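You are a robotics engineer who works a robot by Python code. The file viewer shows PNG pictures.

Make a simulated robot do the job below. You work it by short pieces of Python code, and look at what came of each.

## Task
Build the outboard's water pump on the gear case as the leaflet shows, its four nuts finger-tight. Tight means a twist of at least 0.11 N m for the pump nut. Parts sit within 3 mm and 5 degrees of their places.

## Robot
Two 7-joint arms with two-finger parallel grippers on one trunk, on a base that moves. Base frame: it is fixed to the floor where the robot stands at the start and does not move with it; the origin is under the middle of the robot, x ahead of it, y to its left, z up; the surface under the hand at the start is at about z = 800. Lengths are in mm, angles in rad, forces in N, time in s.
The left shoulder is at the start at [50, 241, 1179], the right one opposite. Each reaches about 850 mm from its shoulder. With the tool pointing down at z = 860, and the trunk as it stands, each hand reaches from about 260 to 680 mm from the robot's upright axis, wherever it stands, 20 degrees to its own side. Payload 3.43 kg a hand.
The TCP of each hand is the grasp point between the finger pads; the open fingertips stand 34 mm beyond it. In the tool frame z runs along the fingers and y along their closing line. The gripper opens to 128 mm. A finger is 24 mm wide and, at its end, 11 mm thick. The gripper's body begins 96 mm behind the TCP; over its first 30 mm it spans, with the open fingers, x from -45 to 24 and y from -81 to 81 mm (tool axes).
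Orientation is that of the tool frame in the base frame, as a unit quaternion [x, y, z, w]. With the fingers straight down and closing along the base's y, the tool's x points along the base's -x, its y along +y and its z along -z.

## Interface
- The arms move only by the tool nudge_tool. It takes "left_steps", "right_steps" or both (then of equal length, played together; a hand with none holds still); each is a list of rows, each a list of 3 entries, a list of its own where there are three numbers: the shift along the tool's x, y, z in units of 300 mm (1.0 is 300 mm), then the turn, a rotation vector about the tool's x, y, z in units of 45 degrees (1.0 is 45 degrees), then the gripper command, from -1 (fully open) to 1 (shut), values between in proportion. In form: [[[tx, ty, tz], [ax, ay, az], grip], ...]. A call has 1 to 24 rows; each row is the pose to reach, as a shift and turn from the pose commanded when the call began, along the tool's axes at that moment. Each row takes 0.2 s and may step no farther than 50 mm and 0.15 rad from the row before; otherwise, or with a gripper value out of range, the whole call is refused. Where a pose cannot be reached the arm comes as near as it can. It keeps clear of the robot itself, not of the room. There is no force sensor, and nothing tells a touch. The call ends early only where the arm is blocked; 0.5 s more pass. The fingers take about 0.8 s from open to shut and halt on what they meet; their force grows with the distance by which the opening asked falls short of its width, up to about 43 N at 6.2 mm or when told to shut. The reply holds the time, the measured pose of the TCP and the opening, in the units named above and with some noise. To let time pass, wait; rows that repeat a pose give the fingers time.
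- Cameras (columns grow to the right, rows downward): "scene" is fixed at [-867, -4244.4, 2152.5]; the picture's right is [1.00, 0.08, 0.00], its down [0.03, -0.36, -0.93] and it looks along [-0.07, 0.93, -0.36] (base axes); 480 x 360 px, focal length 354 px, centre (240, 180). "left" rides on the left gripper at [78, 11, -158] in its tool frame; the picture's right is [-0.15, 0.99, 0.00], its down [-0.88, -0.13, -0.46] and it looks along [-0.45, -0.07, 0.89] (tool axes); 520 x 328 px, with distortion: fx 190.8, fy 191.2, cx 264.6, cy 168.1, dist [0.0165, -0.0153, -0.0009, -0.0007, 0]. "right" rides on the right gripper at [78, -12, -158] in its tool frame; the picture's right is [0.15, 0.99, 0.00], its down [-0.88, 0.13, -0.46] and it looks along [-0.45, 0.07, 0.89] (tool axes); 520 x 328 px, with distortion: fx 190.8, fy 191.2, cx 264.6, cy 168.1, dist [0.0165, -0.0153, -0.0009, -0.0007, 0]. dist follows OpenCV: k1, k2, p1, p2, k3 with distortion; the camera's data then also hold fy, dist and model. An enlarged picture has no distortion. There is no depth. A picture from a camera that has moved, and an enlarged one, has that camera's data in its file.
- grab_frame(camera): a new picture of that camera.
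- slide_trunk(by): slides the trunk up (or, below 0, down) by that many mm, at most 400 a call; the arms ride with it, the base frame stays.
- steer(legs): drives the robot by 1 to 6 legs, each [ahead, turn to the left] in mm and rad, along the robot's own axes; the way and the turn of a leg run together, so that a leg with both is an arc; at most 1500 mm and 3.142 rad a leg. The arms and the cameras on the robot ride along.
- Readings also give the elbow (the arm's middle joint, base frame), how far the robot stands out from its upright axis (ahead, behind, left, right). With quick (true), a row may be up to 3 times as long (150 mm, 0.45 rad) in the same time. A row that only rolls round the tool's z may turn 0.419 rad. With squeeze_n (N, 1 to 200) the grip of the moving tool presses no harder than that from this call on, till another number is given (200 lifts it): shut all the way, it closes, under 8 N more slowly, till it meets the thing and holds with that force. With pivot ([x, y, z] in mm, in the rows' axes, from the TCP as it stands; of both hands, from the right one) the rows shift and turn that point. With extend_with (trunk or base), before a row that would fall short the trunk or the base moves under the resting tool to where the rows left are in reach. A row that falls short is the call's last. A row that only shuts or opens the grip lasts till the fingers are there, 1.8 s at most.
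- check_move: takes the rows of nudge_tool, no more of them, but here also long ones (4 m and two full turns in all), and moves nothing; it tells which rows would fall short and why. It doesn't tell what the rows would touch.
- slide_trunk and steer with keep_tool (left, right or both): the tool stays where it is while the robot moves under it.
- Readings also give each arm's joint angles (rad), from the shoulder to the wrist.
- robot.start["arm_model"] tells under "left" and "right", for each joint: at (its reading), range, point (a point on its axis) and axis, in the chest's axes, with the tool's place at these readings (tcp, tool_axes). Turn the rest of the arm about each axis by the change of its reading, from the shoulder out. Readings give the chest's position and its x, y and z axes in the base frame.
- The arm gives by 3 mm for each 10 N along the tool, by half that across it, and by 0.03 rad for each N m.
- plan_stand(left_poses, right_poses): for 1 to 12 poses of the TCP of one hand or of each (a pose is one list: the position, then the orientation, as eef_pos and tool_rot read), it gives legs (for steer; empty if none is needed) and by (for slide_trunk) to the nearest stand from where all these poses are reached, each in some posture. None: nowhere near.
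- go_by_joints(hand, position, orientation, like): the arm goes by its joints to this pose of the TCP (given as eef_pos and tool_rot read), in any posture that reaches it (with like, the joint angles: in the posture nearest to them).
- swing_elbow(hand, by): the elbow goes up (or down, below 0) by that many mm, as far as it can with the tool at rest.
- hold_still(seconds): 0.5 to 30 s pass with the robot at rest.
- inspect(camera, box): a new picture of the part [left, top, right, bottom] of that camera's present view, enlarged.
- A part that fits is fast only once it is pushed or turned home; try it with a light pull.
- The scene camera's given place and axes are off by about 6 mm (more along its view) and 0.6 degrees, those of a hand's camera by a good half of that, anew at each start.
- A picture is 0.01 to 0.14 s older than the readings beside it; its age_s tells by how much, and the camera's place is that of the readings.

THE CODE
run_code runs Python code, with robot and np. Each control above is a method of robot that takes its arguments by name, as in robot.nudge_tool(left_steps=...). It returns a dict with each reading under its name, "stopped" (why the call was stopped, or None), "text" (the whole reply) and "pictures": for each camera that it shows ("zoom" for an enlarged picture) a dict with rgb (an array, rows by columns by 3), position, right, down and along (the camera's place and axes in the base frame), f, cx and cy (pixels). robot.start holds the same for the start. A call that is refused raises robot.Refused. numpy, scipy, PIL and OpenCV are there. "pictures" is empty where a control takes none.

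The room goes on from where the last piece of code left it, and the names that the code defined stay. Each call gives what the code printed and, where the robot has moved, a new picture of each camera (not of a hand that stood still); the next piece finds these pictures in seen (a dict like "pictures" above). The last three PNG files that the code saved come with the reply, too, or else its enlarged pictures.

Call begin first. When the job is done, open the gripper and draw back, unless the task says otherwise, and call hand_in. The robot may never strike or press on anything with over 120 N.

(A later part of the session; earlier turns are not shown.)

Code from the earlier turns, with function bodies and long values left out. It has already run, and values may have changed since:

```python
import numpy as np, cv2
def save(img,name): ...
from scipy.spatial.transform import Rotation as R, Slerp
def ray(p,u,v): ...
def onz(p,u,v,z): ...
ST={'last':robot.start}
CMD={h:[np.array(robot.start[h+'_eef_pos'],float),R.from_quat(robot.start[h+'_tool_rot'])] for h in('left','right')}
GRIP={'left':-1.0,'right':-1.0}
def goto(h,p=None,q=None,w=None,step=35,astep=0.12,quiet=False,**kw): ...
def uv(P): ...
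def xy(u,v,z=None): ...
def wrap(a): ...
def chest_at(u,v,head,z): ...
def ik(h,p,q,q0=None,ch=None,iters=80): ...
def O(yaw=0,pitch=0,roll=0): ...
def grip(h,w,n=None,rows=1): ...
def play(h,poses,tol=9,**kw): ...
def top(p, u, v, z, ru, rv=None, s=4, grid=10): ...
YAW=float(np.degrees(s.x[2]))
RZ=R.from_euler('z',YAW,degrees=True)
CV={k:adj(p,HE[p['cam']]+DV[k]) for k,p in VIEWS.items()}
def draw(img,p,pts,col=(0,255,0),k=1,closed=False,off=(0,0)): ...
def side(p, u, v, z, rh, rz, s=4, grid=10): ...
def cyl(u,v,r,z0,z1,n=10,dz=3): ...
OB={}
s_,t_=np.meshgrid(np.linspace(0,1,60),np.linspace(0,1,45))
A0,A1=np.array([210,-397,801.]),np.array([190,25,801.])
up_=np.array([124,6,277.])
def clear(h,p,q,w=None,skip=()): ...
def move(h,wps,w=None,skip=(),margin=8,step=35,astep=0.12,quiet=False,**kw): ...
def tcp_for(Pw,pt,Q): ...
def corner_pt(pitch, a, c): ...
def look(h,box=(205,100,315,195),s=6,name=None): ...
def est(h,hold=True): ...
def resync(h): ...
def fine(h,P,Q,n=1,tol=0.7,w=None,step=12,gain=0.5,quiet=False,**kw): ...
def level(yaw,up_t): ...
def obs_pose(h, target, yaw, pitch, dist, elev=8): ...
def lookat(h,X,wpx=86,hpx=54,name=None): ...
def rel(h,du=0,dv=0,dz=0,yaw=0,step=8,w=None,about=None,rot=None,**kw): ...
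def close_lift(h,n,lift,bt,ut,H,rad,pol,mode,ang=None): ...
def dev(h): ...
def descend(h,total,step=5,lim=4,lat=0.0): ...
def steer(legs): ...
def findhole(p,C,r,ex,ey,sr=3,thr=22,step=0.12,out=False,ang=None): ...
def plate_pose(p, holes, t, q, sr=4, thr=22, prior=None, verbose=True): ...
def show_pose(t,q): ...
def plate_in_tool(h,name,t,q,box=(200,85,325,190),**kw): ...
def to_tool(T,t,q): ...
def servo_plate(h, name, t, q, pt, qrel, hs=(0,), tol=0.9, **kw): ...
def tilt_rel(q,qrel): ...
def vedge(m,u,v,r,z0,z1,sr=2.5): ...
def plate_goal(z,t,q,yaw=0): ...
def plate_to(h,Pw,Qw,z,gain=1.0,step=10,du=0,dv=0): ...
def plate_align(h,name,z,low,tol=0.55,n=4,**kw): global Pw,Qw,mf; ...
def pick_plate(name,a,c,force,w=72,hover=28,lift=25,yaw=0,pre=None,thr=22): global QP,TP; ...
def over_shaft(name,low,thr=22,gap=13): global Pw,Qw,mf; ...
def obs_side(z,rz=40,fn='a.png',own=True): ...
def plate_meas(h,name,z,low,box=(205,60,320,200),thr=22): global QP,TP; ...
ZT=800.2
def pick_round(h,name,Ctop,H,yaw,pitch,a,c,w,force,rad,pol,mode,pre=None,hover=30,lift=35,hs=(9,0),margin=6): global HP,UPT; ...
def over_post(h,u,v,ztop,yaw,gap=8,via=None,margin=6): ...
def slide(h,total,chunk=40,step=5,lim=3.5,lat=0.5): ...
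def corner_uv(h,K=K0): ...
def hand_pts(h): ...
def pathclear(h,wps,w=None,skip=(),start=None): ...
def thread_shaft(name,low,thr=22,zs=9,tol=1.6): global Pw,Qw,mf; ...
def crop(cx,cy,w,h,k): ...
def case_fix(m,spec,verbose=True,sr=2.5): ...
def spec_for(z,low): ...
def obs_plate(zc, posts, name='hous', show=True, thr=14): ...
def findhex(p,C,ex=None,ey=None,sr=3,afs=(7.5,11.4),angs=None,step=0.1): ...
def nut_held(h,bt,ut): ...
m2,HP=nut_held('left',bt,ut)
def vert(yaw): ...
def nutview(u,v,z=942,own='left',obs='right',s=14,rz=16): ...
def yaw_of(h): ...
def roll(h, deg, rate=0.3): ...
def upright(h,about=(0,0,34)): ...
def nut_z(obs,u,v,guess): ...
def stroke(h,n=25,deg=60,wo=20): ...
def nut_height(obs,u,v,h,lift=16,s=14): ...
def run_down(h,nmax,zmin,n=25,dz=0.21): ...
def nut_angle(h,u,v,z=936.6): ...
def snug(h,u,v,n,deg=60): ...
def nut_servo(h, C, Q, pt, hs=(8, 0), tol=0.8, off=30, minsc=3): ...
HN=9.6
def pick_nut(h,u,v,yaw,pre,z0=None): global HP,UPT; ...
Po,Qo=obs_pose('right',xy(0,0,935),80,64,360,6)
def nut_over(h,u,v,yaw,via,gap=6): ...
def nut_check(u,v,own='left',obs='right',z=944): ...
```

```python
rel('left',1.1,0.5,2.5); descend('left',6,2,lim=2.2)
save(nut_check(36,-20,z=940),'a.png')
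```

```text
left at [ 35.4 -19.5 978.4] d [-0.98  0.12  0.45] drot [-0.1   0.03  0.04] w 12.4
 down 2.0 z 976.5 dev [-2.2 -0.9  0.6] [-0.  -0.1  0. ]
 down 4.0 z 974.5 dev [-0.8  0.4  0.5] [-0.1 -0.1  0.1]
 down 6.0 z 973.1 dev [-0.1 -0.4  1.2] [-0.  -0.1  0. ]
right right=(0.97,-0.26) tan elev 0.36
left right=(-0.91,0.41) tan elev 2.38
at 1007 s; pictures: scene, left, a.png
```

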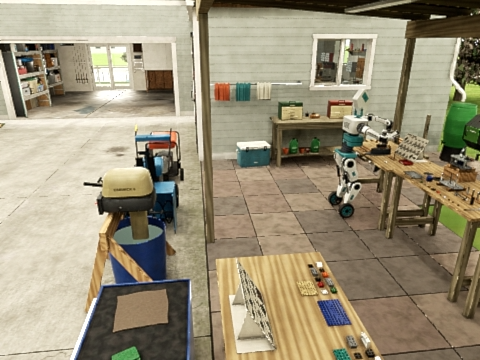

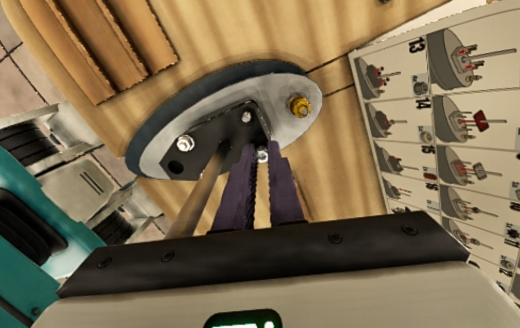

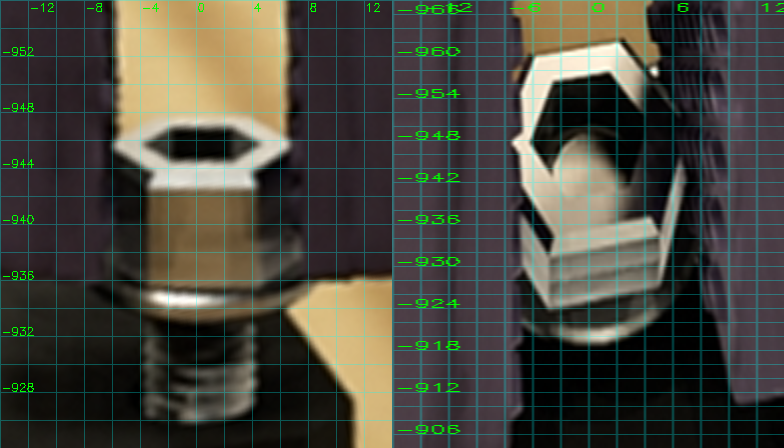

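```python
def turn_about(h,deg_ccw,about):
    P,Q=CMD[h]; c=P+Q.apply(about); n=int(np.ceil(abs(deg_ccw)/7.5)); poses=[]
    for i in range(1,n+1):
        Qn=R.from_euler('z',deg_ccw*i/n,degrees=True)*Q; poses.append((c-Qn.apply(about),Qn,GRIP[h]))
    play(h,poses)
def start_nut(h,yaw0):
    turn_about(h,(yaw0-yaw_of(h)+180)%360-180,HP); print('yaw',yaw_of(h),ST['last'][h+'_joint angles'],clear(h,CMD[h][0]-[0,0,7],CMD[h][1],20)[:4])
    descend(h,10,2,lim=2.4)
    turn_about(h,-60,HP); e,_=dev(h); print('w',ST['last'][h+'_gripper_width'])
    rel(h,0,0,e[2]+3,step=2); e2,_=dev(h); rel(h,0,0,e2[2],step=2)
    return e2[2]<-1.8
ok=start_nut('left',1); print(ok)
```

```text
yaw 1.0000000000000022 [1.735, 0.112, -1.763, 1.312, 1.777, -1.456, 1.201] [(3.9, 'housOn', 'f+'), (4.8, 'shaft', 'body'), (5.7, 'sFR', 'f+'), (15.7, 'sFL', 'f+')]
 down 2.0 z 970.8 dev [-0.6 -0.4  0.8] [ 0.2  0.3 -0.1]
 down 4.0 z 969.2 dev [ 0.1 -0.2  1.3] [ 0.3  0.3 -0. ]
 down 6.0 z 969.2 dev [ 0.1 -0.2  3.3] [0.3 0.2 0. ]
 lagging: stop
left pos [ 34.97 -19.21 968.98] dev [-0.72  0.53  3.02] rot [0.37 0.13 0.2 ]
w 12.4
left at [ 34.42 -19.3  968.7 ] d [-1.27  0.44 -3.28] drot [0.27 0.16 0.15] w 12.4
left pos [ 34.94 -19.31 968.76] dev [-0.75  0.43 -3.22] rot [0.3  0.22 0.18]
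left at [ 34.44 -19.2  968.7 ] d [-1.25  0.53 -0.06] drot [0.34 0.25 0.15] w 12.4
True
at 1018 s; pictures: scene, left
```

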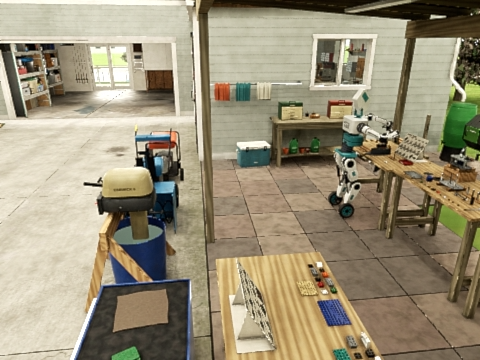

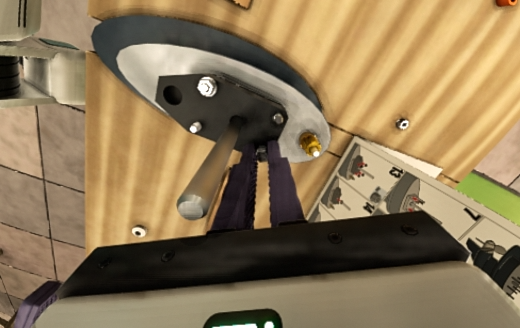

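```python
def finish_nut(h,u,v,obs):
    e,_=dev(h); grip(h,20)
    goto(h,CMD[h][0]+CMD[h][1].apply([HP[0],0,0])+RZ.apply([e[0]*0.6,e[1]*0.6,-0.8]),quiet=True); upright(h); dev(h)
    zmin=965.0-(est(h)[0][2]-CMD[h][0][2])
    ok=run_down(h,32,zmin); dev(h)
    if ok:
        for n in(36,36,36): m=snug(h,u,v,n)
    return nut_height(obs,u,v,h)
a=finish_nut('left',36,-20,'right'); save(a,'a.png')
```

```text
left pos [ 34.63 -18.91 968.77] dev [-1.06  0.83  0.01] rot [0.22 0.26 0.19]
left pos [ 34.8  -21.36 968.11] dev [-0.68 -1.47  0.15] rot [ 0.42  0.12 -0.17]
(12.4, 12.4, 12.4) (12.3, 12.3, 12.3) (12.5, 12.4, 12.4) (12.5, 12.5, 12.5) (12.6, 12.5, 12.5) (12.5, 12.6, 12.6) (12.3, 12.2, 12.2) (12.4, 12.3, 12.3) (12.7, 12.4, 12.4) (12.6, 12.5, 12.5) (12.5, 12.5, 12.5) (12.3, 12.3, 12.3) (12.4, 12.4, 12.4) (12.3, 12.3, 12.3) (12.4, 12.4, 12.4) (12.4, 12.4, 12.4) (12.4, 12.3, 12.3) (12.2, 12.2, 12.2) (12.5, 12.2, 12.2) (12.2, 12.1, 12.1) (12.5, 12.4, 12.4) (12.5, 12.1, 12.1) (12.3, 12.2, 12.2) (12.2, 12.1, 13.3) (13.6, 13.8, 13.9) (13.3, 13.3, 13.7) (13.5, 13.5, 13.4) (13.7, 13.0, 13.7) (13.2, 13.5, 13.6) (13.5, 13.4, 13.5) (13.6, 13.5, 13.4) (13.4, 13.4, 13.5) left pos [ 35.78 -20.69 965.48] dev [ 0.29 -0.8   0.88] rot [ 0.07  0.13 -0.01]
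at 1180 s; pictures: scene, left, a.png
```

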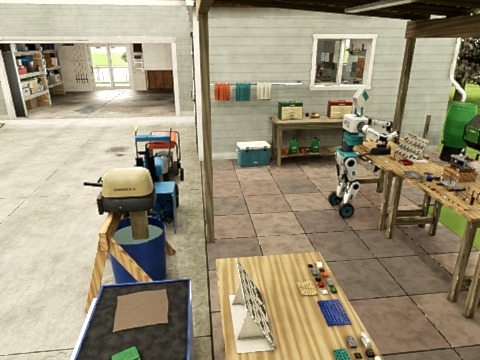

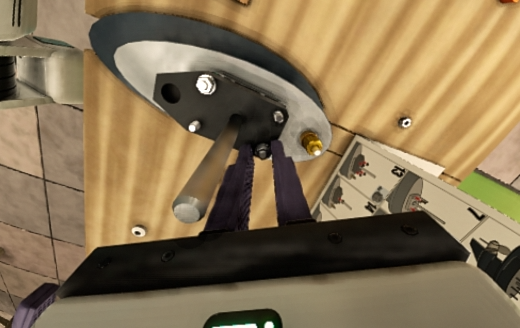

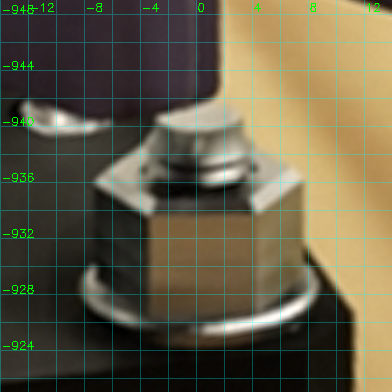

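```python
def run_down(h,nmax,zmin,n=25,dz=0.21):
    acc=0; cam=0
    for i in range(nmax):
        acc+=dz
        if acc>0.8 and CMD[h][0][2]-acc>zmin-0.4:
            grip(h,20); goto(h,CMD[h][0]-[0,0,acc],quiet=True); acc=0
        grip(h,20); roll(h,-60); w0=grip(h,0,n); roll(h,30,0.27); w1=ST['last'][h+'_gripper_width']; roll(h,30,0.27); w2=ST['last'][h+'_gripper_width']
        print(max(w0,w1,w2),end=' ')
        cam=cam+1 if max(w1,w2)>13.15 else 0
        if cam>=2: print('cams at stroke',i+1); return True
    return False
for n in(36,36,36): m=snug('left',36,-20,n)
save(np.clip(top(m,36,-20,936.6,12,s=14,grid=0)*1.5,0,255),'a.png')
```

```text
n 36 w [13.5, 13.6, 13.1, 12.3, 13.6] angle (np.float64(18.0), 4.8, array([ 36. , -19.5, 936.6])) -> (np.float64(17.0), 4.8, array([ 35.2, -20.6, 936.6]))
n 36 w [13.2, 13.9, 13.2, 12.1, 13.3] angle (np.float64(17.0), 4.9, array([ 35.2, -20.6, 936.6])) -> (np.float64(18.0), 4.9, array([ 35.5, -19.7, 936.6]))
n 36 w [13.3, 13.6, 13.1, 12.2, 13.1] angle (np.float64(18.0), 5.1, array([ 35.6, -19.6, 936.6])) -> (np.float64(18.0), 4.8, array([ 33.7, -20.4, 936.6]))
at 1204 s; pictures: scene, a.png
```

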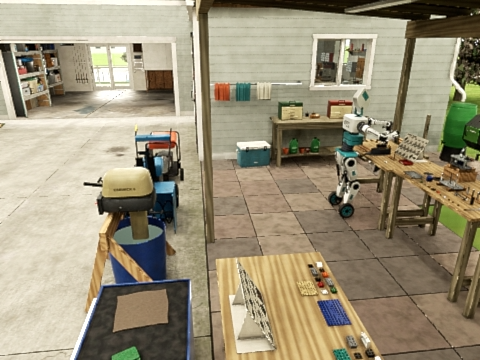

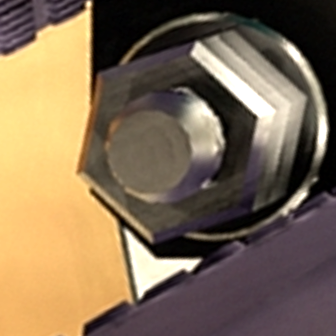

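```python
rel('left',0,0,45,step=10); OB['nFR']=cyl(36,-20,8.3,927,937)
for k in('L5','L6','L1','L2'):
    X,a,sc=findhex(CV[k],xy(250,68,809.8),sr=8); print(k,uv(X),a,round(sc,1))
Q=O(-30,30); pt=corner_pt(30,2.2,2.6); P=tcp_for(xy(250,70,ZT),pt,Q); print(clear('left',P,Q,28,skip=('nutB',)))
move('left',[(xy(48,-26,1150),CMD['left'][1]),(xy(70,120,1150),O(-45,10)),(xy(170,130,1020),Q),(P+RZ.apply([-25,12,70]),Q),(P+[0,0,25],Q)],w=28)
m=lookat('left',xy(250,70,810),86,70); save(np.hstack([m['rgb'][:400],top(m,250,70,809.8,20,s=10,grid=5)]),'a.png')
```

```text
left at [  35.63  -22.4  1008.7 ] d [ 0.15 -2.52 -0.9 ] drot [ 0.17  0.22 -0.26] w 20.1
L5 [249.6  69.1 809.8] 28.0 6.2
L6 [249.4  69.1 809.8] 27.0 7.2
L1 [249.   69.1 809.8] 28.0 5.6
L2 [249.3  69.2 809.8] 27.0 5.9
[(2.6, 'table', 'f+'), (22.7, 'leaflet', 'f-root'), (57.3, 'case', 'body'), (65.4, 'coupOn', 'body')]
left at [243.08  72.78 862.7 ] d [ 0.7  -1.62 -0.54] drot [ 0.02  0.03 -0.17] w 28.3 clear [(15.3, 'nutB', 'f-'), (18.0, 'shaft', 'f-root')]
at 1210 s; pictures: scene, left, a.png
```

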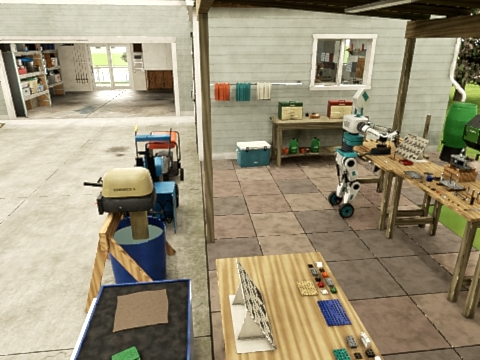

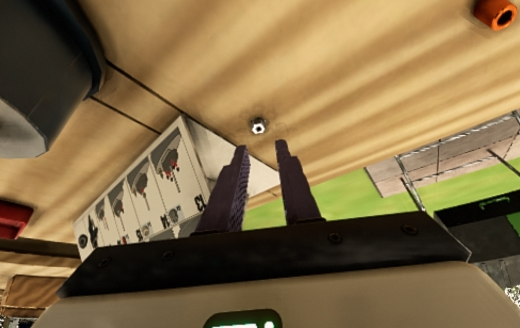

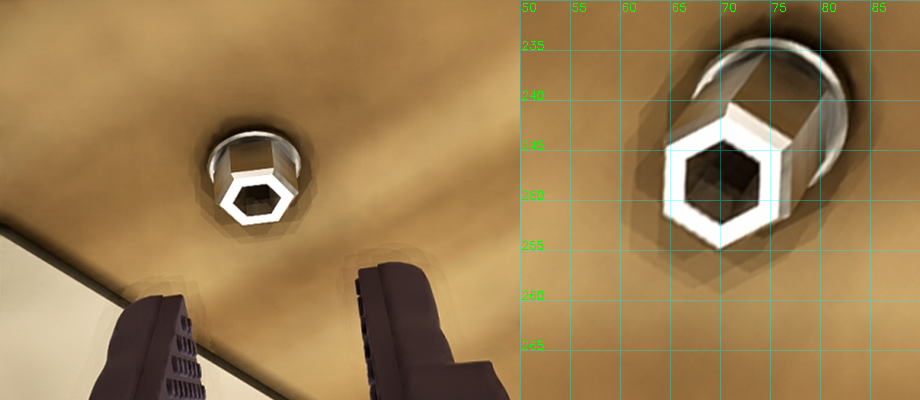

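```python
m,bt,ut=nut_servo('left',xy(249.3,69.2,ZT+HN),Q,pt,hs=(9,0))
print('w',grip('left',0,25,rows=2)); m1,_=nut_held('left',bt,ut); rel('left',-6,4,25); m2,HP=nut_held('left',bt,ut); UPT=ut; del OB['nutB']
b=m2['rgb'][:320,100:420]
Po,Qo=obs_pose('right',xy(20,0,935),80,72,350,6); print(uv(Po),clear('right',Po,Qo)[:2]); move('right',[(Po,Qo)],w=100)
Q=level(-40,UPT); Pa=tcp_for(xy(36,20,940+7),HP,Q)
move('left',[(xy(190,120,980),CMD['left'][1]),(xy(60,90,1030),Q),(Pa+[0,0,30],Q)],step=30)
fine('left',Pa+[0,0,8],Q,gain=0.5,n=2); fine('left',Pa,Q,gain=0.3)
def nut_check2(u,v,own='left',obs='right',z=944):
    ms=[lookat(x,xy(u,v,z)) for x in(obs,own)]
    for m in ms:
        d=uv(xy(u,v,z))-uv(m['position']); az=np.arctan2(d[1],d[0]); print(m['cam'],'right=(%.2f,%.2f)'%(np.sin(az),-np.cos(az)),'tan elev %.2f'%(-d[2]/np.hypot(*d[:2])))
    return np.hstack([side(m,u,v,z,14,16,14,2) for m in ms])
save(np.hstack([cv2.resize(b,(448,448)),nut_check2(36,20)]),'a.png')
```

```text
nut [248.07  70.19 809.8 ] flat 28.0 score 9.8 to go [ -4.16   1.27 -25.09] turn -1.8
 nut [247.54  70.84 809.8 ] flat 28.0 score 9.8 to go [ 0.02  0.02 -9.49] turn -0.0
 nut [247.76  69.27 809.8 ] flat 28.0 score 5.1 to go [ 0.23  0.94 -1.25] turn 0.1
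 nut [248.07  69.82 809.8 ] flat 28.0 score 9.8 to go [ 1.46 -2.15  1.21] turn 0.1
 nut [249.45  69.18 809.8 ] flat 28.0 score 9.7 to go [ 0.44 -0.05 -0.48] turn -0.2
w 12.3
 held top [ 6.13 -0.01 29.86] ang 0.0 score 10.7 w 12.3
left at [235.85  76.9  864.1 ] d [ 1.27 -1.88  1.46] drot [ 0.05 -0.34 -0.09] w 12.3
 held top [ 6.13 -0.01 29.86] ang 0.0 score 10.3 w 12.3
[  -9.92 -169.7  1033.98] [(113.1, 'tube', 'cam'), (130.2, 'shaft', 'f+')]
right at [ -10.22 -171.57 1033.1 ] d [-0.29 -1.87 -0.88] drot [-0.04 -0.17  0.02] w 99.9 clear [(113.1, 'tube', 'cam'), (130.2, 'shaft', 'f+')]
left at [  28.74   26.13 1019.5 ] d [ 0.16 -0.07  3.99] drot [ 0.17 -0.11 -0.04] w 12.3 clear [(15.6, 'shaft', 'f-root'), (39.9, 'leaflet', 'f-root')]
fine left err [-0.05 -0.47  1.39] [ 0.28 -0.05 -0.04]
fine left err [-1.44 -1.28 -0.32] [-0.25 -0.01 -0.14]
right right=(0.98,-0.18) tan elev 0.17
left right=(-0.70,-0.72) tan elev 0.87
at 1228 s; pictures: scene, right, left, a.png
```

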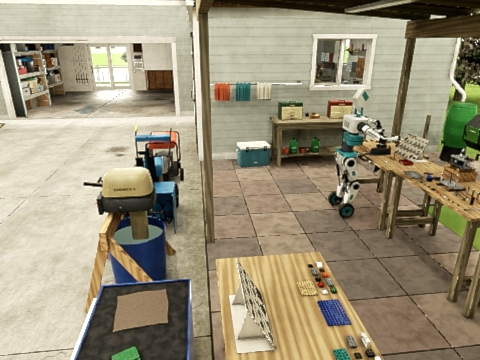

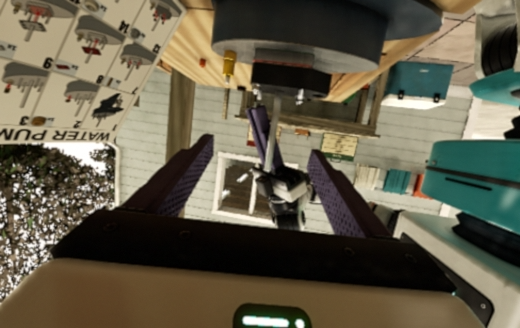

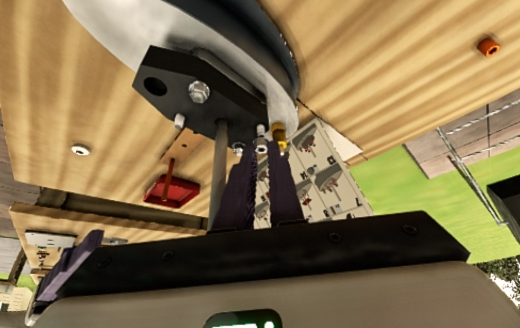

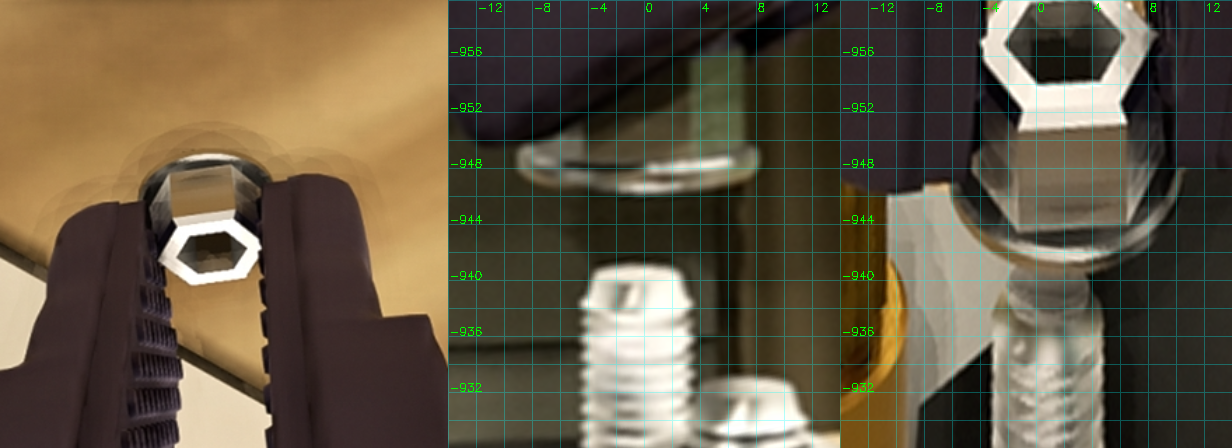

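```python
def feed(h,z_in,z_end,lim=2.0,tries=((0.9,0),(-0.9,0),(0,0.9),(0,-0.9),(0.9,0.9),(-0.9,-0.9),(0.9,-0.9),(-0.9,0.9))):
    # z_in: TCP height that proves the part has entered; z_end: lowest command
    base=CMD[h][0].copy(); k=0
    while True:
        goto(h,CMD[h][0]-[0,0,2],step=2,quiet=True); p,q=est(h); lag=p[2]-CMD[h][0][2]; print('  z %.1f lag %.1f'%(p[2],lag),end=';')
        if lag>lim or CMD[h][0][2]<z_end:
            if p[2]<z_in: print(' in'); return True
            if k>=len(tries): print(' no'); return False
            P=base+RZ.apply([*tries[k],0]); P[2]=p[2]+0.5; k+=1; print(' try',tries[k-1]); goto(h,CMD[h][0]+[0,0,lag+0.5],quiet=True); goto(h,P,quiet=True)
z0=est('left')[0][2]
rel('left',0.15,1.35,-4,step=2)
ok=feed('left',z0-7-4,z0-7-12)
save(nut_check2(36,20,z=938),'a.png')
```

```text
left at [ 29.54  27.09 981.3 ] d [ 1.25 -0.08 -0.11] drot [-0.21 -0.04 -0.13] w 12.3
  z 979.1 lag -0.3;  z 977.8 lag 0.3;  z 975.2 lag -0.2;  z 972.3 lag -1.1;  z 970.6 lag -0.8;  z 970.5 lag 1.0;  z 970.2 lag 2.8; in
right right=(0.98,-0.17) tan elev 0.19
left right=(-0.71,-0.70) tan elev 0.80
at 1238 s; pictures: scene, left, a.png
```

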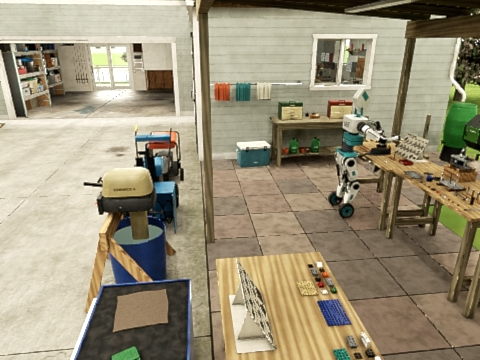

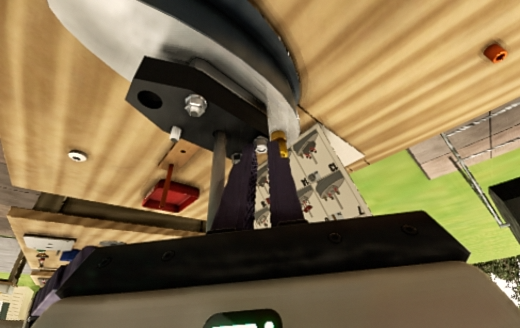

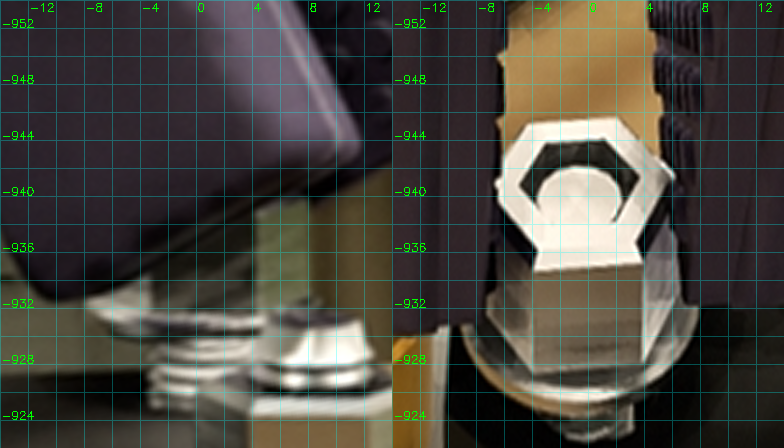

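```python
def regrip_upright(h,u,v,yaw,via):
    global HP
    Q=O(yaw,0); P=xy(u,v,931.8+3.2+34)
    move(h,via+[(P+[0,0,22],Q)],w=22,step=20,margin=3)
    fine(h,P+[0,0,12],Q,gain=0.5,n=2)
    m=lookat(h,xy(u,v,941)); X,a,sc=findhex(m,xy(u,v,941.4),sr=3); yv=RZ.inv().apply(m['T'][1].apply([0,1,0])); da=(a+30-np.degrees(np.arctan2(yv[1],yv[0]))+30)%60-30
    e=RZ.inv().apply(X-m['T'][0]); print('nut',uv(X),a,round(sc,1),'offset',e[:2],'turn',round(da,1))
    if sc<3: e[:]=0; da=0
    rel(h,e[0]*0.7,e[1]*0.7,-12,yaw=float(np.clip(da,-8,8)),step=4)
    print('w',grip(h,0,25,rows=2)); dev(h); HP=np.array([0,0,37.2]); return m
rel('left',0,0,2.5); grip('left',22); rel('left',-4,4,25,step=8)
Po,Qo=obs_pose('right',xy(0,0,935),80,66,360,6); move('right',[(Po,Qo)],w=100)
m=regrip_upright('left',36,20,20,[(xy(45,40,1030),O(-30,10)),(xy(40,23,1020),O(20,0))])
save(np.hstack([top(m,36,20,941.4,16,14,s=14,grid=2),nut_check2(36,20,z=938)]),'a.png')
ok=start_nut('left',59); print(ok)
```

```text
left at [ 28.62  26.05 970.  ] d [ 0.32 -1.12  0.09] drot [-0.39 -0.08 -0.05] w 12.3
left at [ 26.41  29.77 993.1 ] d [ 2.12 -1.4  -1.81] drot [ 0.06 -0.05 -0.19] w 22.3
right at [ -28.19 -166.09 1054.7 ] d [1.43 1.86 0.16] drot [ 0.17 -0.01  0.  ] w 99.9 clear [(130.0, 'tube', 'cam'), (130.6, 'otherhand', 'f+')]
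left at [ 38.01  18.54 987.6 ] d [ 2.01 -1.46 -3.4 ] drot [ 0.1   0.24 -0.02] w 22.3 clear [(9.8, 'shaft', 'f-root'), (18.4, 'sFL', 'f-')]
fine left err [0.22 0.37 0.5 ] [-0.13 -0.15 -0.1 ]
nut [ 35.8  20.3 941.4] 20.0 8.9 offset [-0.99 -0.28] turn 0.1
left at [ 35.02  20.37 969.6 ] d [-0.4   0.38  0.35] drot [-0.04 -0.05 -0.16] w 22.3
w 12.6
left pos [ 35.3   19.81 969.8 ] dev [-0.12 -0.18  0.55] rot [ 0.06  0.   -0.12]
right right=(0.97,-0.23) tan elev 0.29
left right=(0.19,-0.98) tan elev 2.32
yaw 59.00000000000001 [1.459, 0.25, -1.421, 1.429, 1.445, -1.676, 2.203] [(1.2, 'housOn', 'f+'), (5.4, 'shaft', 'body'), (5.6, 'sFL', 'f-'), (13.9, 'nFR', 'f-')]
 down 2.0 z 970.1 dev [0.4 0.2 2.8] [ 0.  -0.2 -0. ]
 lagging: stop
left pos [ 36.17  20.87 969.64] dev [0.73 0.86 2.39] rot [-0.4  -0.3   0.07]
w 13.6
left at [ 35.33  20.41 969.4 ] d [-0.11  0.41 -3.24] drot [-0.28 -0.14  0.1 ] w 13.6
left pos [ 35.69  20.21 969.89] dev [ 0.25  0.2  -2.74] rot [-0.24 -0.03  0.07]
left at [ 35.33  20.41 969.4 ] d [-0.11  0.41 -0.49] drot [-0.26 -0.03  0.1 ] w 13.6
True
at 1258 s; pictures: scene, right, left, a.png
```

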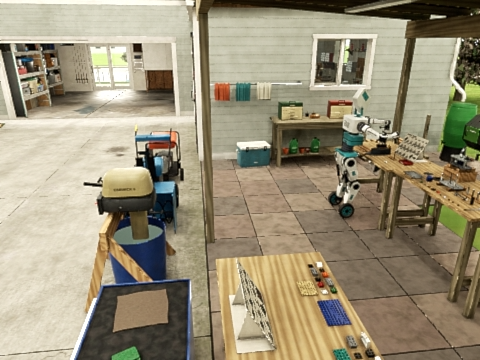

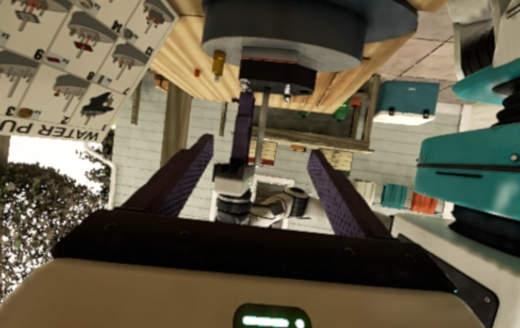

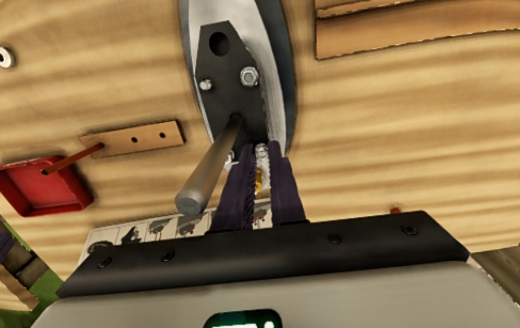

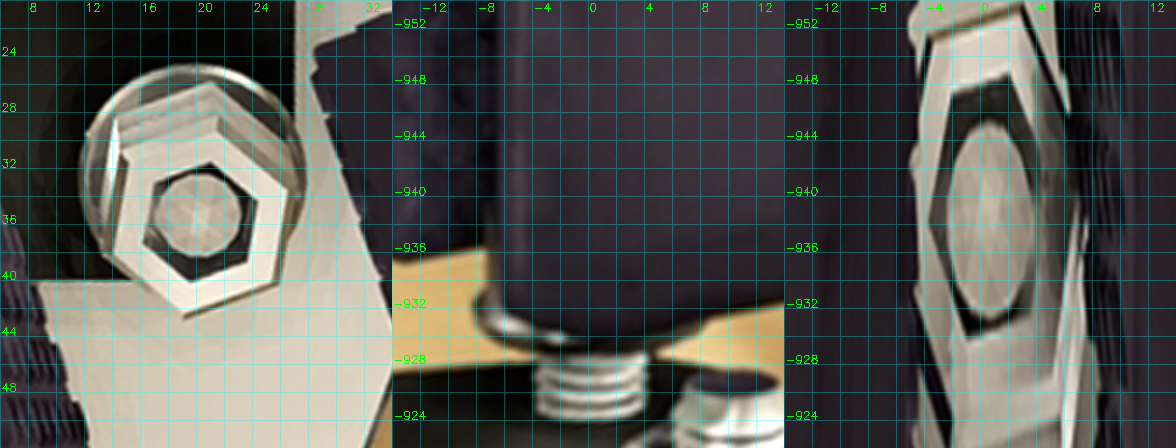

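```python
grip('left',20); a0=nut_angle('left',36,20,941.4); print(a0[:3],yaw_of('left'))
im0=nut_height('right',36,20,'left')
psi=(a0[0]+0)%60   # yaw at which the pads close on the drawn corners
print('psi',psi)
roll('left',yaw_of('left')-psi); print(yaw_of('left'),grip('left',0,25)); roll('left',psi+1,0.2); print(yaw_of('left'),ST['last']['left_gripper_width'])
grip('left',20); a1=nut_angle('left',36,20,941.4); print(a1[:3])
save(np.hstack([im0,top(a0[3],36,20,941.4,14,s=14,grid=0),top(a1[3],36,20,941.4,14,s=14,grid=0)]),'a.png')
```

```text
(np.float64(22.0), 7.9, array([ 34.9,  19.8, 941.4])) -0.9999999999999821
psi 22.0
21.99997116024696 12.5
-1.0000000000000056 12.5
(np.float64(-1.0), 8.9, array([ 34.8,  20. , 941.4]))
at 1267 s; pictures: scene, left, a.png
```

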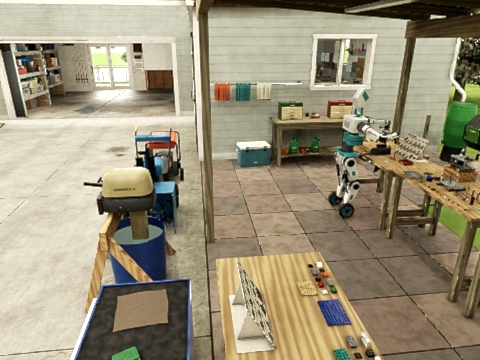

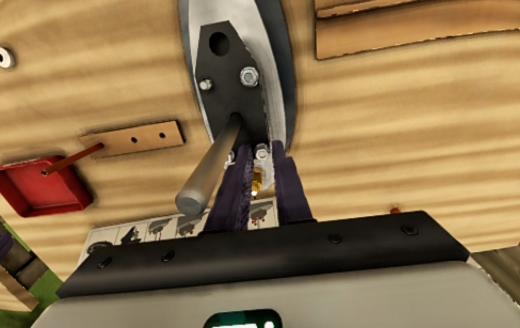

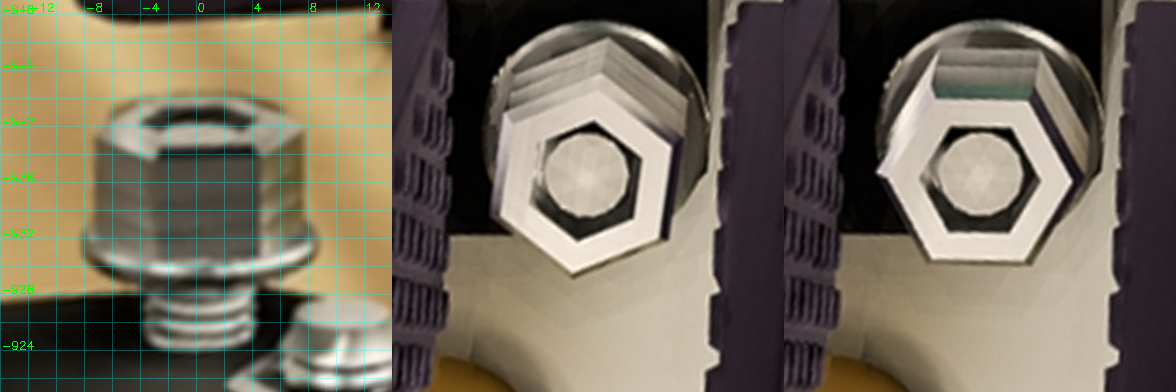

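```python
a=finish_nut('left',36,20,'right'); save(a,'a.png')
```

```text
left pos [ 36.92  19.92 969.67] dev [ 1.48 -0.08 -0.22] rot [-0.13  0.02  0.02]
left pos [ 37.06  20.4  968.52] dev [ 0.72  0.58 -0.57] rot [-0.34  0.01  0.  ]
12.2 12.4 12.6 12.5 12.5 12.4 12.3 12.5 12.4 12.5 12.5 12.3 12.3 12.6 11.9 12.3 12.3 12.4 12.4 12.4 12.4 12.2 12.4 12.7 13.9 13.7 cams at stroke 26
left pos [ 36.31  20.61 965.56] dev [-0.03  0.78 -0.18] rot [-0.27 -0.18 -0.27]
n 36 w [12.4, 12.5, 12.3, 13.0, 13.4] angle (np.float64(-6.0), 5.0, array([ 35.3,  21.1, 936.6])) -> (np.float64(27.0), 7.6, array([ 36.4,  19.2, 936.6]))
n 36 w [13.7, 13.2, 12.4, 13.0, 13.5] angle (np.float64(27.0), 7.9, array([ 36.4,  19.2, 936.6])) -> (np.float64(26.0), 7.9, array([ 34.9,  20.2, 936.6]))
n 36 w [13.9, 13.4, 12.3, 13.1, 13.7] angle (np.float64(26.0), 7.7, array([ 34.9,  20.2, 936.6])) -> (np.float64(25.0), 7.4, array([ 36.3,  18.6, 936.6]))
at 1425 s; pictures: scene, left, a.png
```

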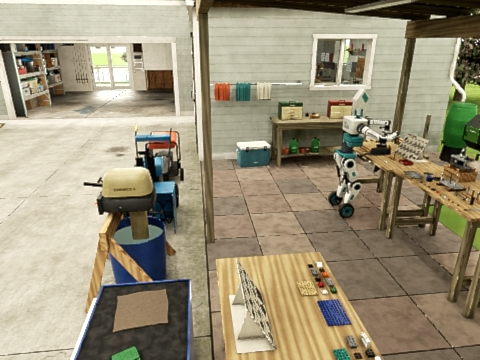

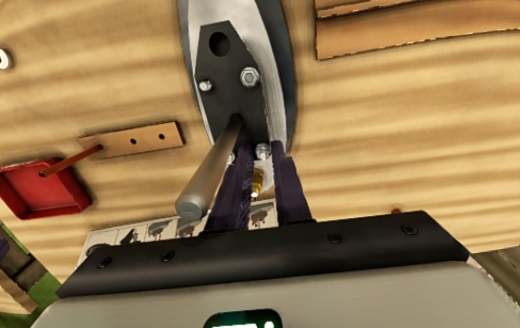

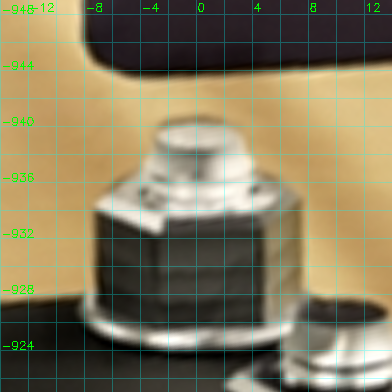

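```python
rel('left',0,0,45,step=10); OB['nFL']=cyl(36,20,8.3,927,937)
G=uv(onz(CV['BR1'],236,813,809.8)); print(G)
ims=[top(CV[k],G[0],G[1],809.8,25,s=6,grid=10) for k in('BR1','R0','R1')]+[top(CV['R1'],300,-470,800.5,150,s=1,grid=50)]
save(np.hstack(ims),'a.png')
for ub,vb,hd in((-450,-280,30),(-450,-250,35),(-450,-300,20)):
    ch=chest_at(ub,vb,hd,1178)
    for yw,pc in((20,30),(35,30),(20,40)):
        Q=O(yw,pc); P=tcp_for(xy(G[0],G[1],ZT),corner_pt(pc,2.2,2.6),Q); x,e,ea,el=ik('right',P,Q,[1.5,0.8,-1.4,1.2,1.3,-1.3,0.5],ch); print(ub,vb,hd,yw,pc,x,round(e,1),uv(el),clear('right',P,Q,28)[1:3])
```

```text
left at [  36.63   20.76 1010.5 ] d [ 0.29  0.93 -0.23] drot [-0.24  0.04 -0.02] w 19.6
[ 379.96 -447.98  809.8 ]
-450 -280 30 20 30 [ 1.19  1.   -1.39  0.92  1.44 -0.82  0.11] 0.0 [ -12.23 -595.51 1113.68] [(14.7, 'leaflet', 'body'), (108.2, 'tray', 'cam')]
-450 -280 30 35 30 [ 1.17  0.97 -1.32  0.76  1.68 -0.86 -0.41] 0.0 [  -9.63 -587.33 1108.76] [(32.4, 'leaflet', 'body'), (125.2, 'tray', 'cam')]
-450 -280 30 20 40 [ 1.12  1.13 -1.43  1.14  1.3  -0.56  0.32] 0.0 [ -31.78 -630.59 1114.81] [(18.1, 'leaflet', 'body'), (73.7, 'tray', 'cam')]
-450 -250 35 20 30 [ 1.14  1.21 -1.41  1.01  1.54 -0.76  0.07] 0.0 [ -12.36 -583.85 1127.84] [(14.7, 'leaflet', 'body'), (108.2, 'tray', 'cam')]
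-450 -250 35 35 30 [ 1.11  1.18 -1.35  0.85  1.81 -0.82 -0.47] 0.0 [  -8.81 -576.   1121.48] [(32.4, 'leaflet', 'body'), (125.2, 'tray', 'cam')]
-450 -250 35 20 40 [ 1.08  1.32 -1.48  1.2   1.43 -0.48  0.25] 0.0 [ -31.76 -612.49 1134.51] [(18.1, 'leaflet', 'body'), (73.7, 'tray', 'cam')]
-450 -300 20 20 30 [ 1.27  0.58 -1.35  0.56  1.41 -0.86 -0.04] 0.0 [ -24.59 -565.38 1101.9 ] [(14.7, 'leaflet', 'body'), (108.2, 'tray', 'cam')]
-450 -300 20 35 30 [ 1.31  0.42 -1.23  0.13  1.65 -0.94 -0.71] 0.4 [ -17.64 -515.17 1109.27] [(32.4, 'leaflet', 'body'), (125.2, 'tray', 'cam')]
-450 -300 20 20 40 [ 1.19  0.76 -1.4   0.9   1.27 -0.64  0.21] 0.0 [ -43.53 -621.13 1092.53] [(18.1, 'leaflet', 'body'), (73.7, 'tray', 'cam')]
at 1426 s; pictures: scene, left, a.png
```

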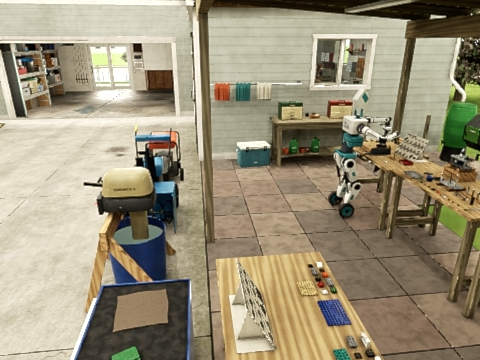

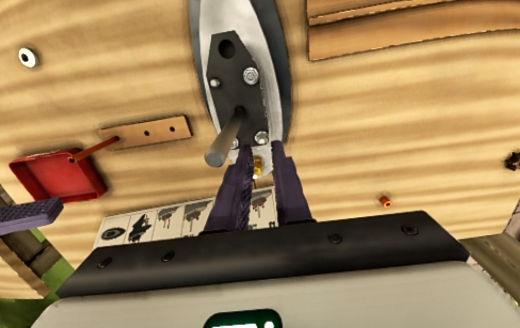

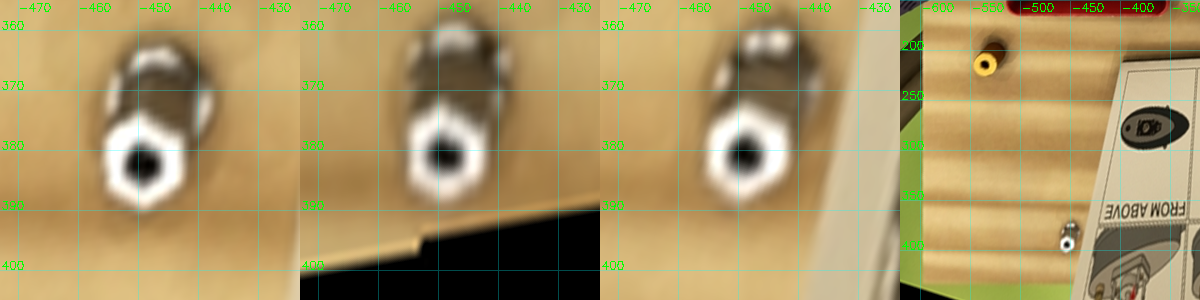

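```python
move('left',[(xy(50,50,1030),CMD['left'][1]),(xy(30,160,1120),O(0,10)),(xy(-50,230,1190),O(0,15))])
move('right',[(xy(-40,-240,1190),O(30,25))])
print(uv(ST['last']['left_elbow']),uv(ST['last']['right_elbow']))
steer([[-300,0]])
def drive_to(u,v,head_deg=0,back=False):
    x,y,th=ST['last']['robot x, y, heading']; T=xy(u,v); d=T-[x,y]; hd=np.radians(YAW+head_deg)
    L=np.linalg.norm(d); a=np.arctan2(d[1],d[0])
    if back: a=wrap(a+np.pi); L=-L
    legs=[[0,float(wrap(a-th))],[float(L),0],[0,float(wrap(hd-a))]]
    steer([l for l in legs if abs(l[0])>1 or abs(l[1])>0.004])
drive_to(-460,-270,32); print(uv(CMD['left'][0]),uv(CMD['right'][0]),uv(ST['last']['left_elbow']))
```

```text
left at [ -50.68  228.34 1188.9 ] d [-0.68 -1.66 -1.1 ] drot [-0.15 -0.12  0.1 ] w 19.6 clear [(22.1, 'shaft', 'f-root'), (43.1, 'sFL', 'f-')]
right at [ -41.71 -238.34 1189.  ] d [-1.71  1.66 -1.  ] drot [-0.19  0.15 -0.12] w 99.9 clear [(139.2, 'shaft', 'f+'), (155.0, 'sNR', 'f+')]
[-233.59  471.63 1290.  ] [-237.44 -503.24 1230.1 ]
stop None base uv [-756.67   -4.85] head -0.2286727390845087
stop None base uv [-458.82 -264.5 ] head 32.83099203996399
[-246.72  152.99 1189.79] [  17.09 -231.37 1189.24] [-531.62  257.26 1289.5 ]
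at 1444 s; pictures: scene, right, left
```

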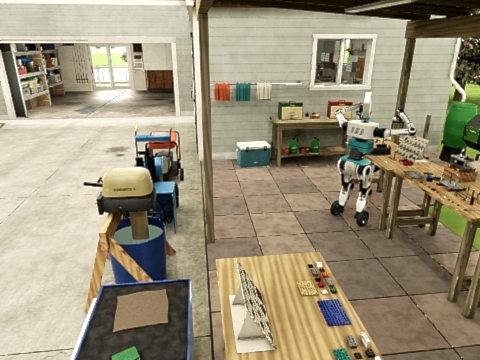

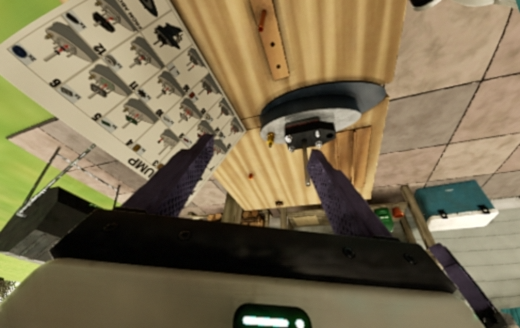

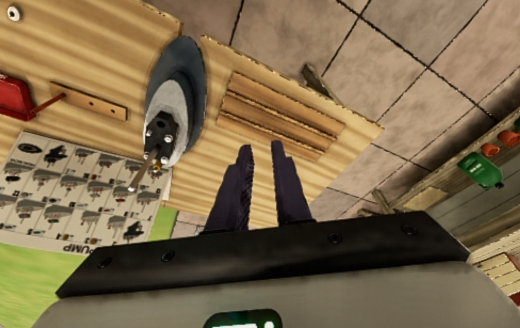

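```python
Q=O(30,30); pt=corner_pt(30,2.2,2.6); Cn=xy(381.5,-449,ZT); P=tcp_for(Cn,pt,Q)
move('right',[(xy(180,-540,1100),Q),(xy(300,-520,950),Q)],w=28)
m=look('right',(200,20,480,215),3)
im=m['rgb'].copy(); L=[A0+(A1-A0)*0,A0+up_]; draw(im,m,np.array([xy(*x) for x in L]),(0,255,0)); draw(im,m,np.array([xy(*A0),xy(*A1)]),(0,255,0))
save(im,'a.png'); print(pathclear('right',[(P+RZ.apply([-10,-8,25]),Q),(P,Q)]))
```

```text
right at [ 299.24 -519.48  953.7 ] d [-0.76  0.52  3.7 ] drot [ 0.06  0.04 -0.1 ] w 27.9 clear [(95.2, 'leaflet', 'f+'), (114.4, 'table', 'f+')]
[(2.6, 'table', 'f+'), (27.8, 'leaflet', 'body'), (118.5, 'tray', 'cam'), (286.6, 'stand', 'body')]
at 1449 s; pictures: scene, right, a.png
```

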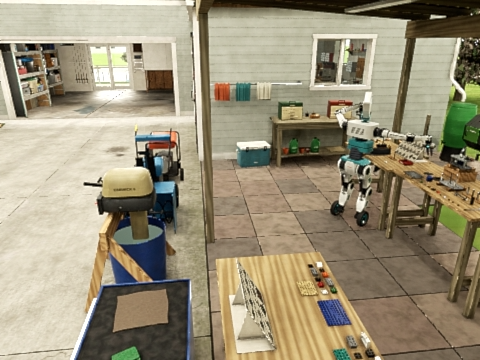

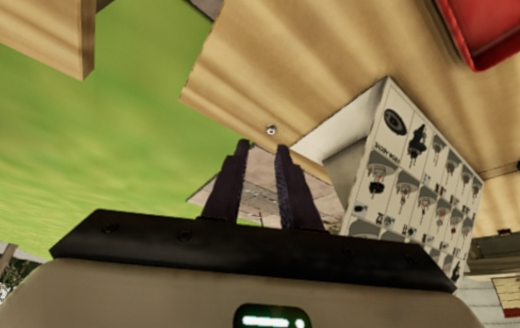

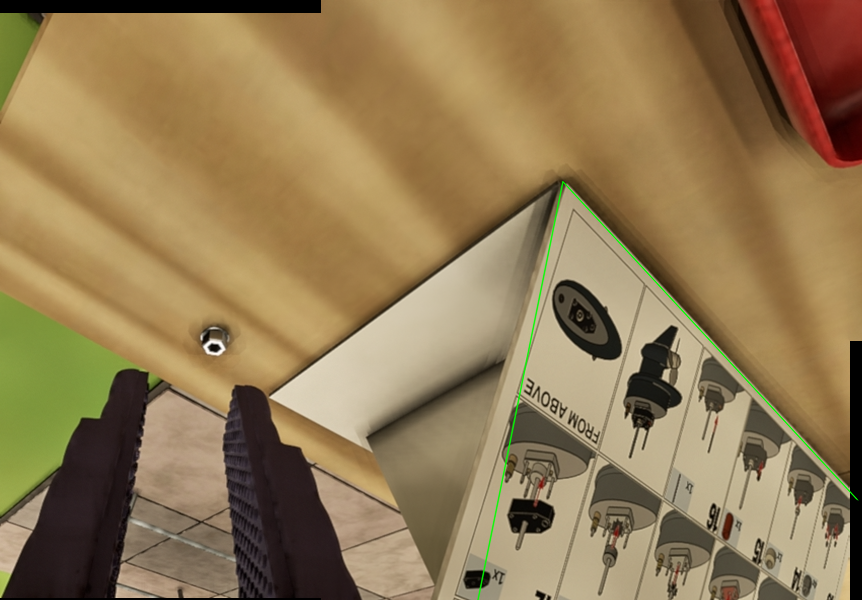

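```python
eb=(A1-A0)/np.linalg.norm(A1-A0); nb=np.array([eb[1],-eb[0],0])
o,d=ray(m,437,598); o=uv(o); d=RZ.inv().apply(d); t=((A0-o)@eb)/(d@eb); X=o+t*d; up2=(X-A0)/np.linalg.norm(X-A0); print(X,up2,np.degrees(np.arcsin(up2[2])))
OB['leaflet']=np.vstack([A0+s_.reshape(-1,1)*(A1-A0)+t_.reshape(-1,1)*up2*310+nb*k for k in(0,6)])
print(pathclear('right',[(P+RZ.apply([-10,-8,25]),Q),(P,Q)]))
move('right',[(P+RZ.apply([-10,-8,40]),Q),(P+[0,0,22],Q)],step=20)
m,bt,ut=nut_servo('right',Cn+[0,0,HN],Q,pt,hs=(9,0))
print('w',grip('right',0,25,rows=2)); m1,_=nut_held('right',bt,ut); rel('right',-8,-6,25); m2,HP=nut_held('right',bt,ut); UPT=ut
save(np.hstack([m1['rgb'][:320,100:420],m2['rgb'][:320,100:420]]),'a.png')
```

```text
[ 301.75 -392.65  965.05] [0.49 0.02 0.87] 60.75466041314257
[(2.6, 'table', 'f+'), (21.6, 'leaflet', 'body'), (118.5, 'tray', 'cam'), (286.6, 'stand', 'body')]
right at [ 372.97 -453.21  860.3 ] d [-0.9   0.2   0.06] drot [ 0.2   0.06 -0.18] w 27.9 clear [(18.8, 'leaflet', 'body'), (24.6, 'table', 'f+')]
 nut [ 382.73 -450.24  809.8 ] flat -29.0 score 9.1 to go [  0.49  -1.41 -22.24] turn 1.2
 nut [ 383.07 -449.3   809.8 ] flat -29.0 score 9.1 to go [ -0.78   1.05 -10.15] turn -0.1
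 nut [ 382.26 -450.41  809.8 ] flat -29.0 score 9.0 to go [ 1.33 -0.65  0.41] turn -0.1
 nut [ 382.25 -449.84  809.8 ] flat -29.0 score 9.2 to go [-0.29 -0.92  0.81] turn -0.2
 nut [ 383.26 -450.92  809.8 ] flat -30.0 score 8.9 to go [-0.49 -0.06  0.09] turn -0.6
w 12.2
 held top [ 6.7   0.53 28.87] ang 0.0 score 9.5 w 12.2
right at [ 367.3  -462.06  867.1 ] d [ 0.61 -1.09  3.98] drot [-0.1  -0.19 -0.09] w 12.2
 held top [ 6.7   0.53 28.87] ang 0.0 score 9.4 w 12.2
at 1460 s; pictures: scene, right, a.png
```

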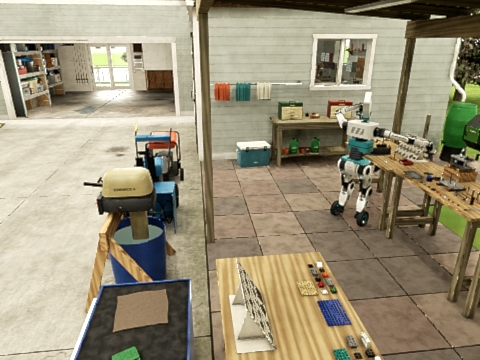

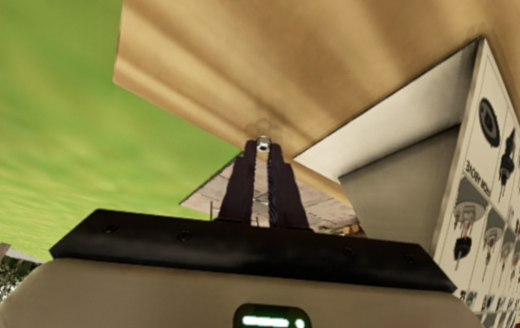

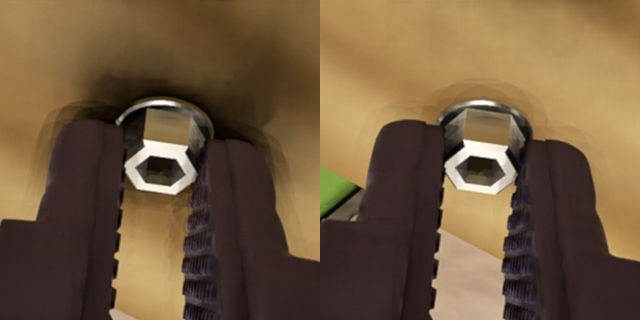

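```python
move('right',[(xy(300,-520,950),CMD['right'][1]),(xy(150,-500,1120),CMD['right'][1]),(xy(20,-260,1190),level(50,UPT))])
steer([[-330,0]]); drive_to(-700,-3,0); 
b=uv(ST['last']['robot x, y, heading'][:2]); steer([[float(-458-b[0]),0]])
print(uv(CMD['left'][0]),uv(CMD['right'][0]))
m2,HP2=nut_held('right',HP,UPT); print(HP2-HP)
Po,Qo=obs_pose('left',xy(-30,-10,935),-68,70,360,6); print(uv(Po),clear('left',Po,Qo)[:2]); move('left',[(xy(-40,200,1100),O(-45,40)),(Po,Qo)],w=90)
Q=level(25,UPT); Pa=tcp_for(xy(-36,-20,940+7),HP,Q)
move('right',[(xy(-60,-80,1050),Q),(Pa+[0,0,30],Q)],step=30)
fine('right',Pa+[0,0,8],Q,gain=0.5,n=2); fine('right',Pa,Q,gain=0.3)
save(nut_check2(-36,-20,own='right',obs='left'),'a.png')
```

```text
right at [  22.3  -261.83 1189.9 ] d [ 2.3  -1.83 -0.1 ] drot [-0.05 -0.06 -0.22] w 12.2 clear [(30.0, 'leaflet', 'body'), (37.1, 'table', 'f+')]
stop None base uv [-724.99 -436.96] head 32.25803424483317
stop None base uv [-692.26   -0.16] head -0.5151516366499216
stop None base uv [-460.83   -2.07] head -0.7443347547022512
[ -55.51  231.71 1188.93] [ -60.83 -261.59 1190.08]
 held top [ 6.61  0.53 28.92] ang 0.0 score 9.6 w 12.2
[-0.09 -0.    0.05]
[ -97.53  157.15 1042.97] [(140.6, 'shaft', 'f+'), (141.2, 'nNL', 'f+')]
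left at [ -99.62  156.53 1043.7 ] d [-2.08 -0.62  0.73] drot [ 0.04 -0.09  0.23] w 89.6 clear [(140.8, 'shaft', 'f+'), (142.0, 'housOn', 'f-')]
right at [ -42.55  -24.52 1015.3 ] d [ 1.09 -0.58  0.33] drot [-0.02  0.13 -0.25] w 12.2 clear [(16.4, 'shaft', 'f+'), (39.5, 'sNR', 'f+')]
fine right err [0.48 0.59 0.1 ] [ 0.    0.12 -0.15]
fine right err [-0.27 -0.72  0.3 ] [0.02 0.11 0.26]
left right=(-0.95,-0.32) tan elev 0.22
right right=(0.49,-0.87) tan elev 0.90
at 1492 s; pictures: scene, right, left, a.png
```

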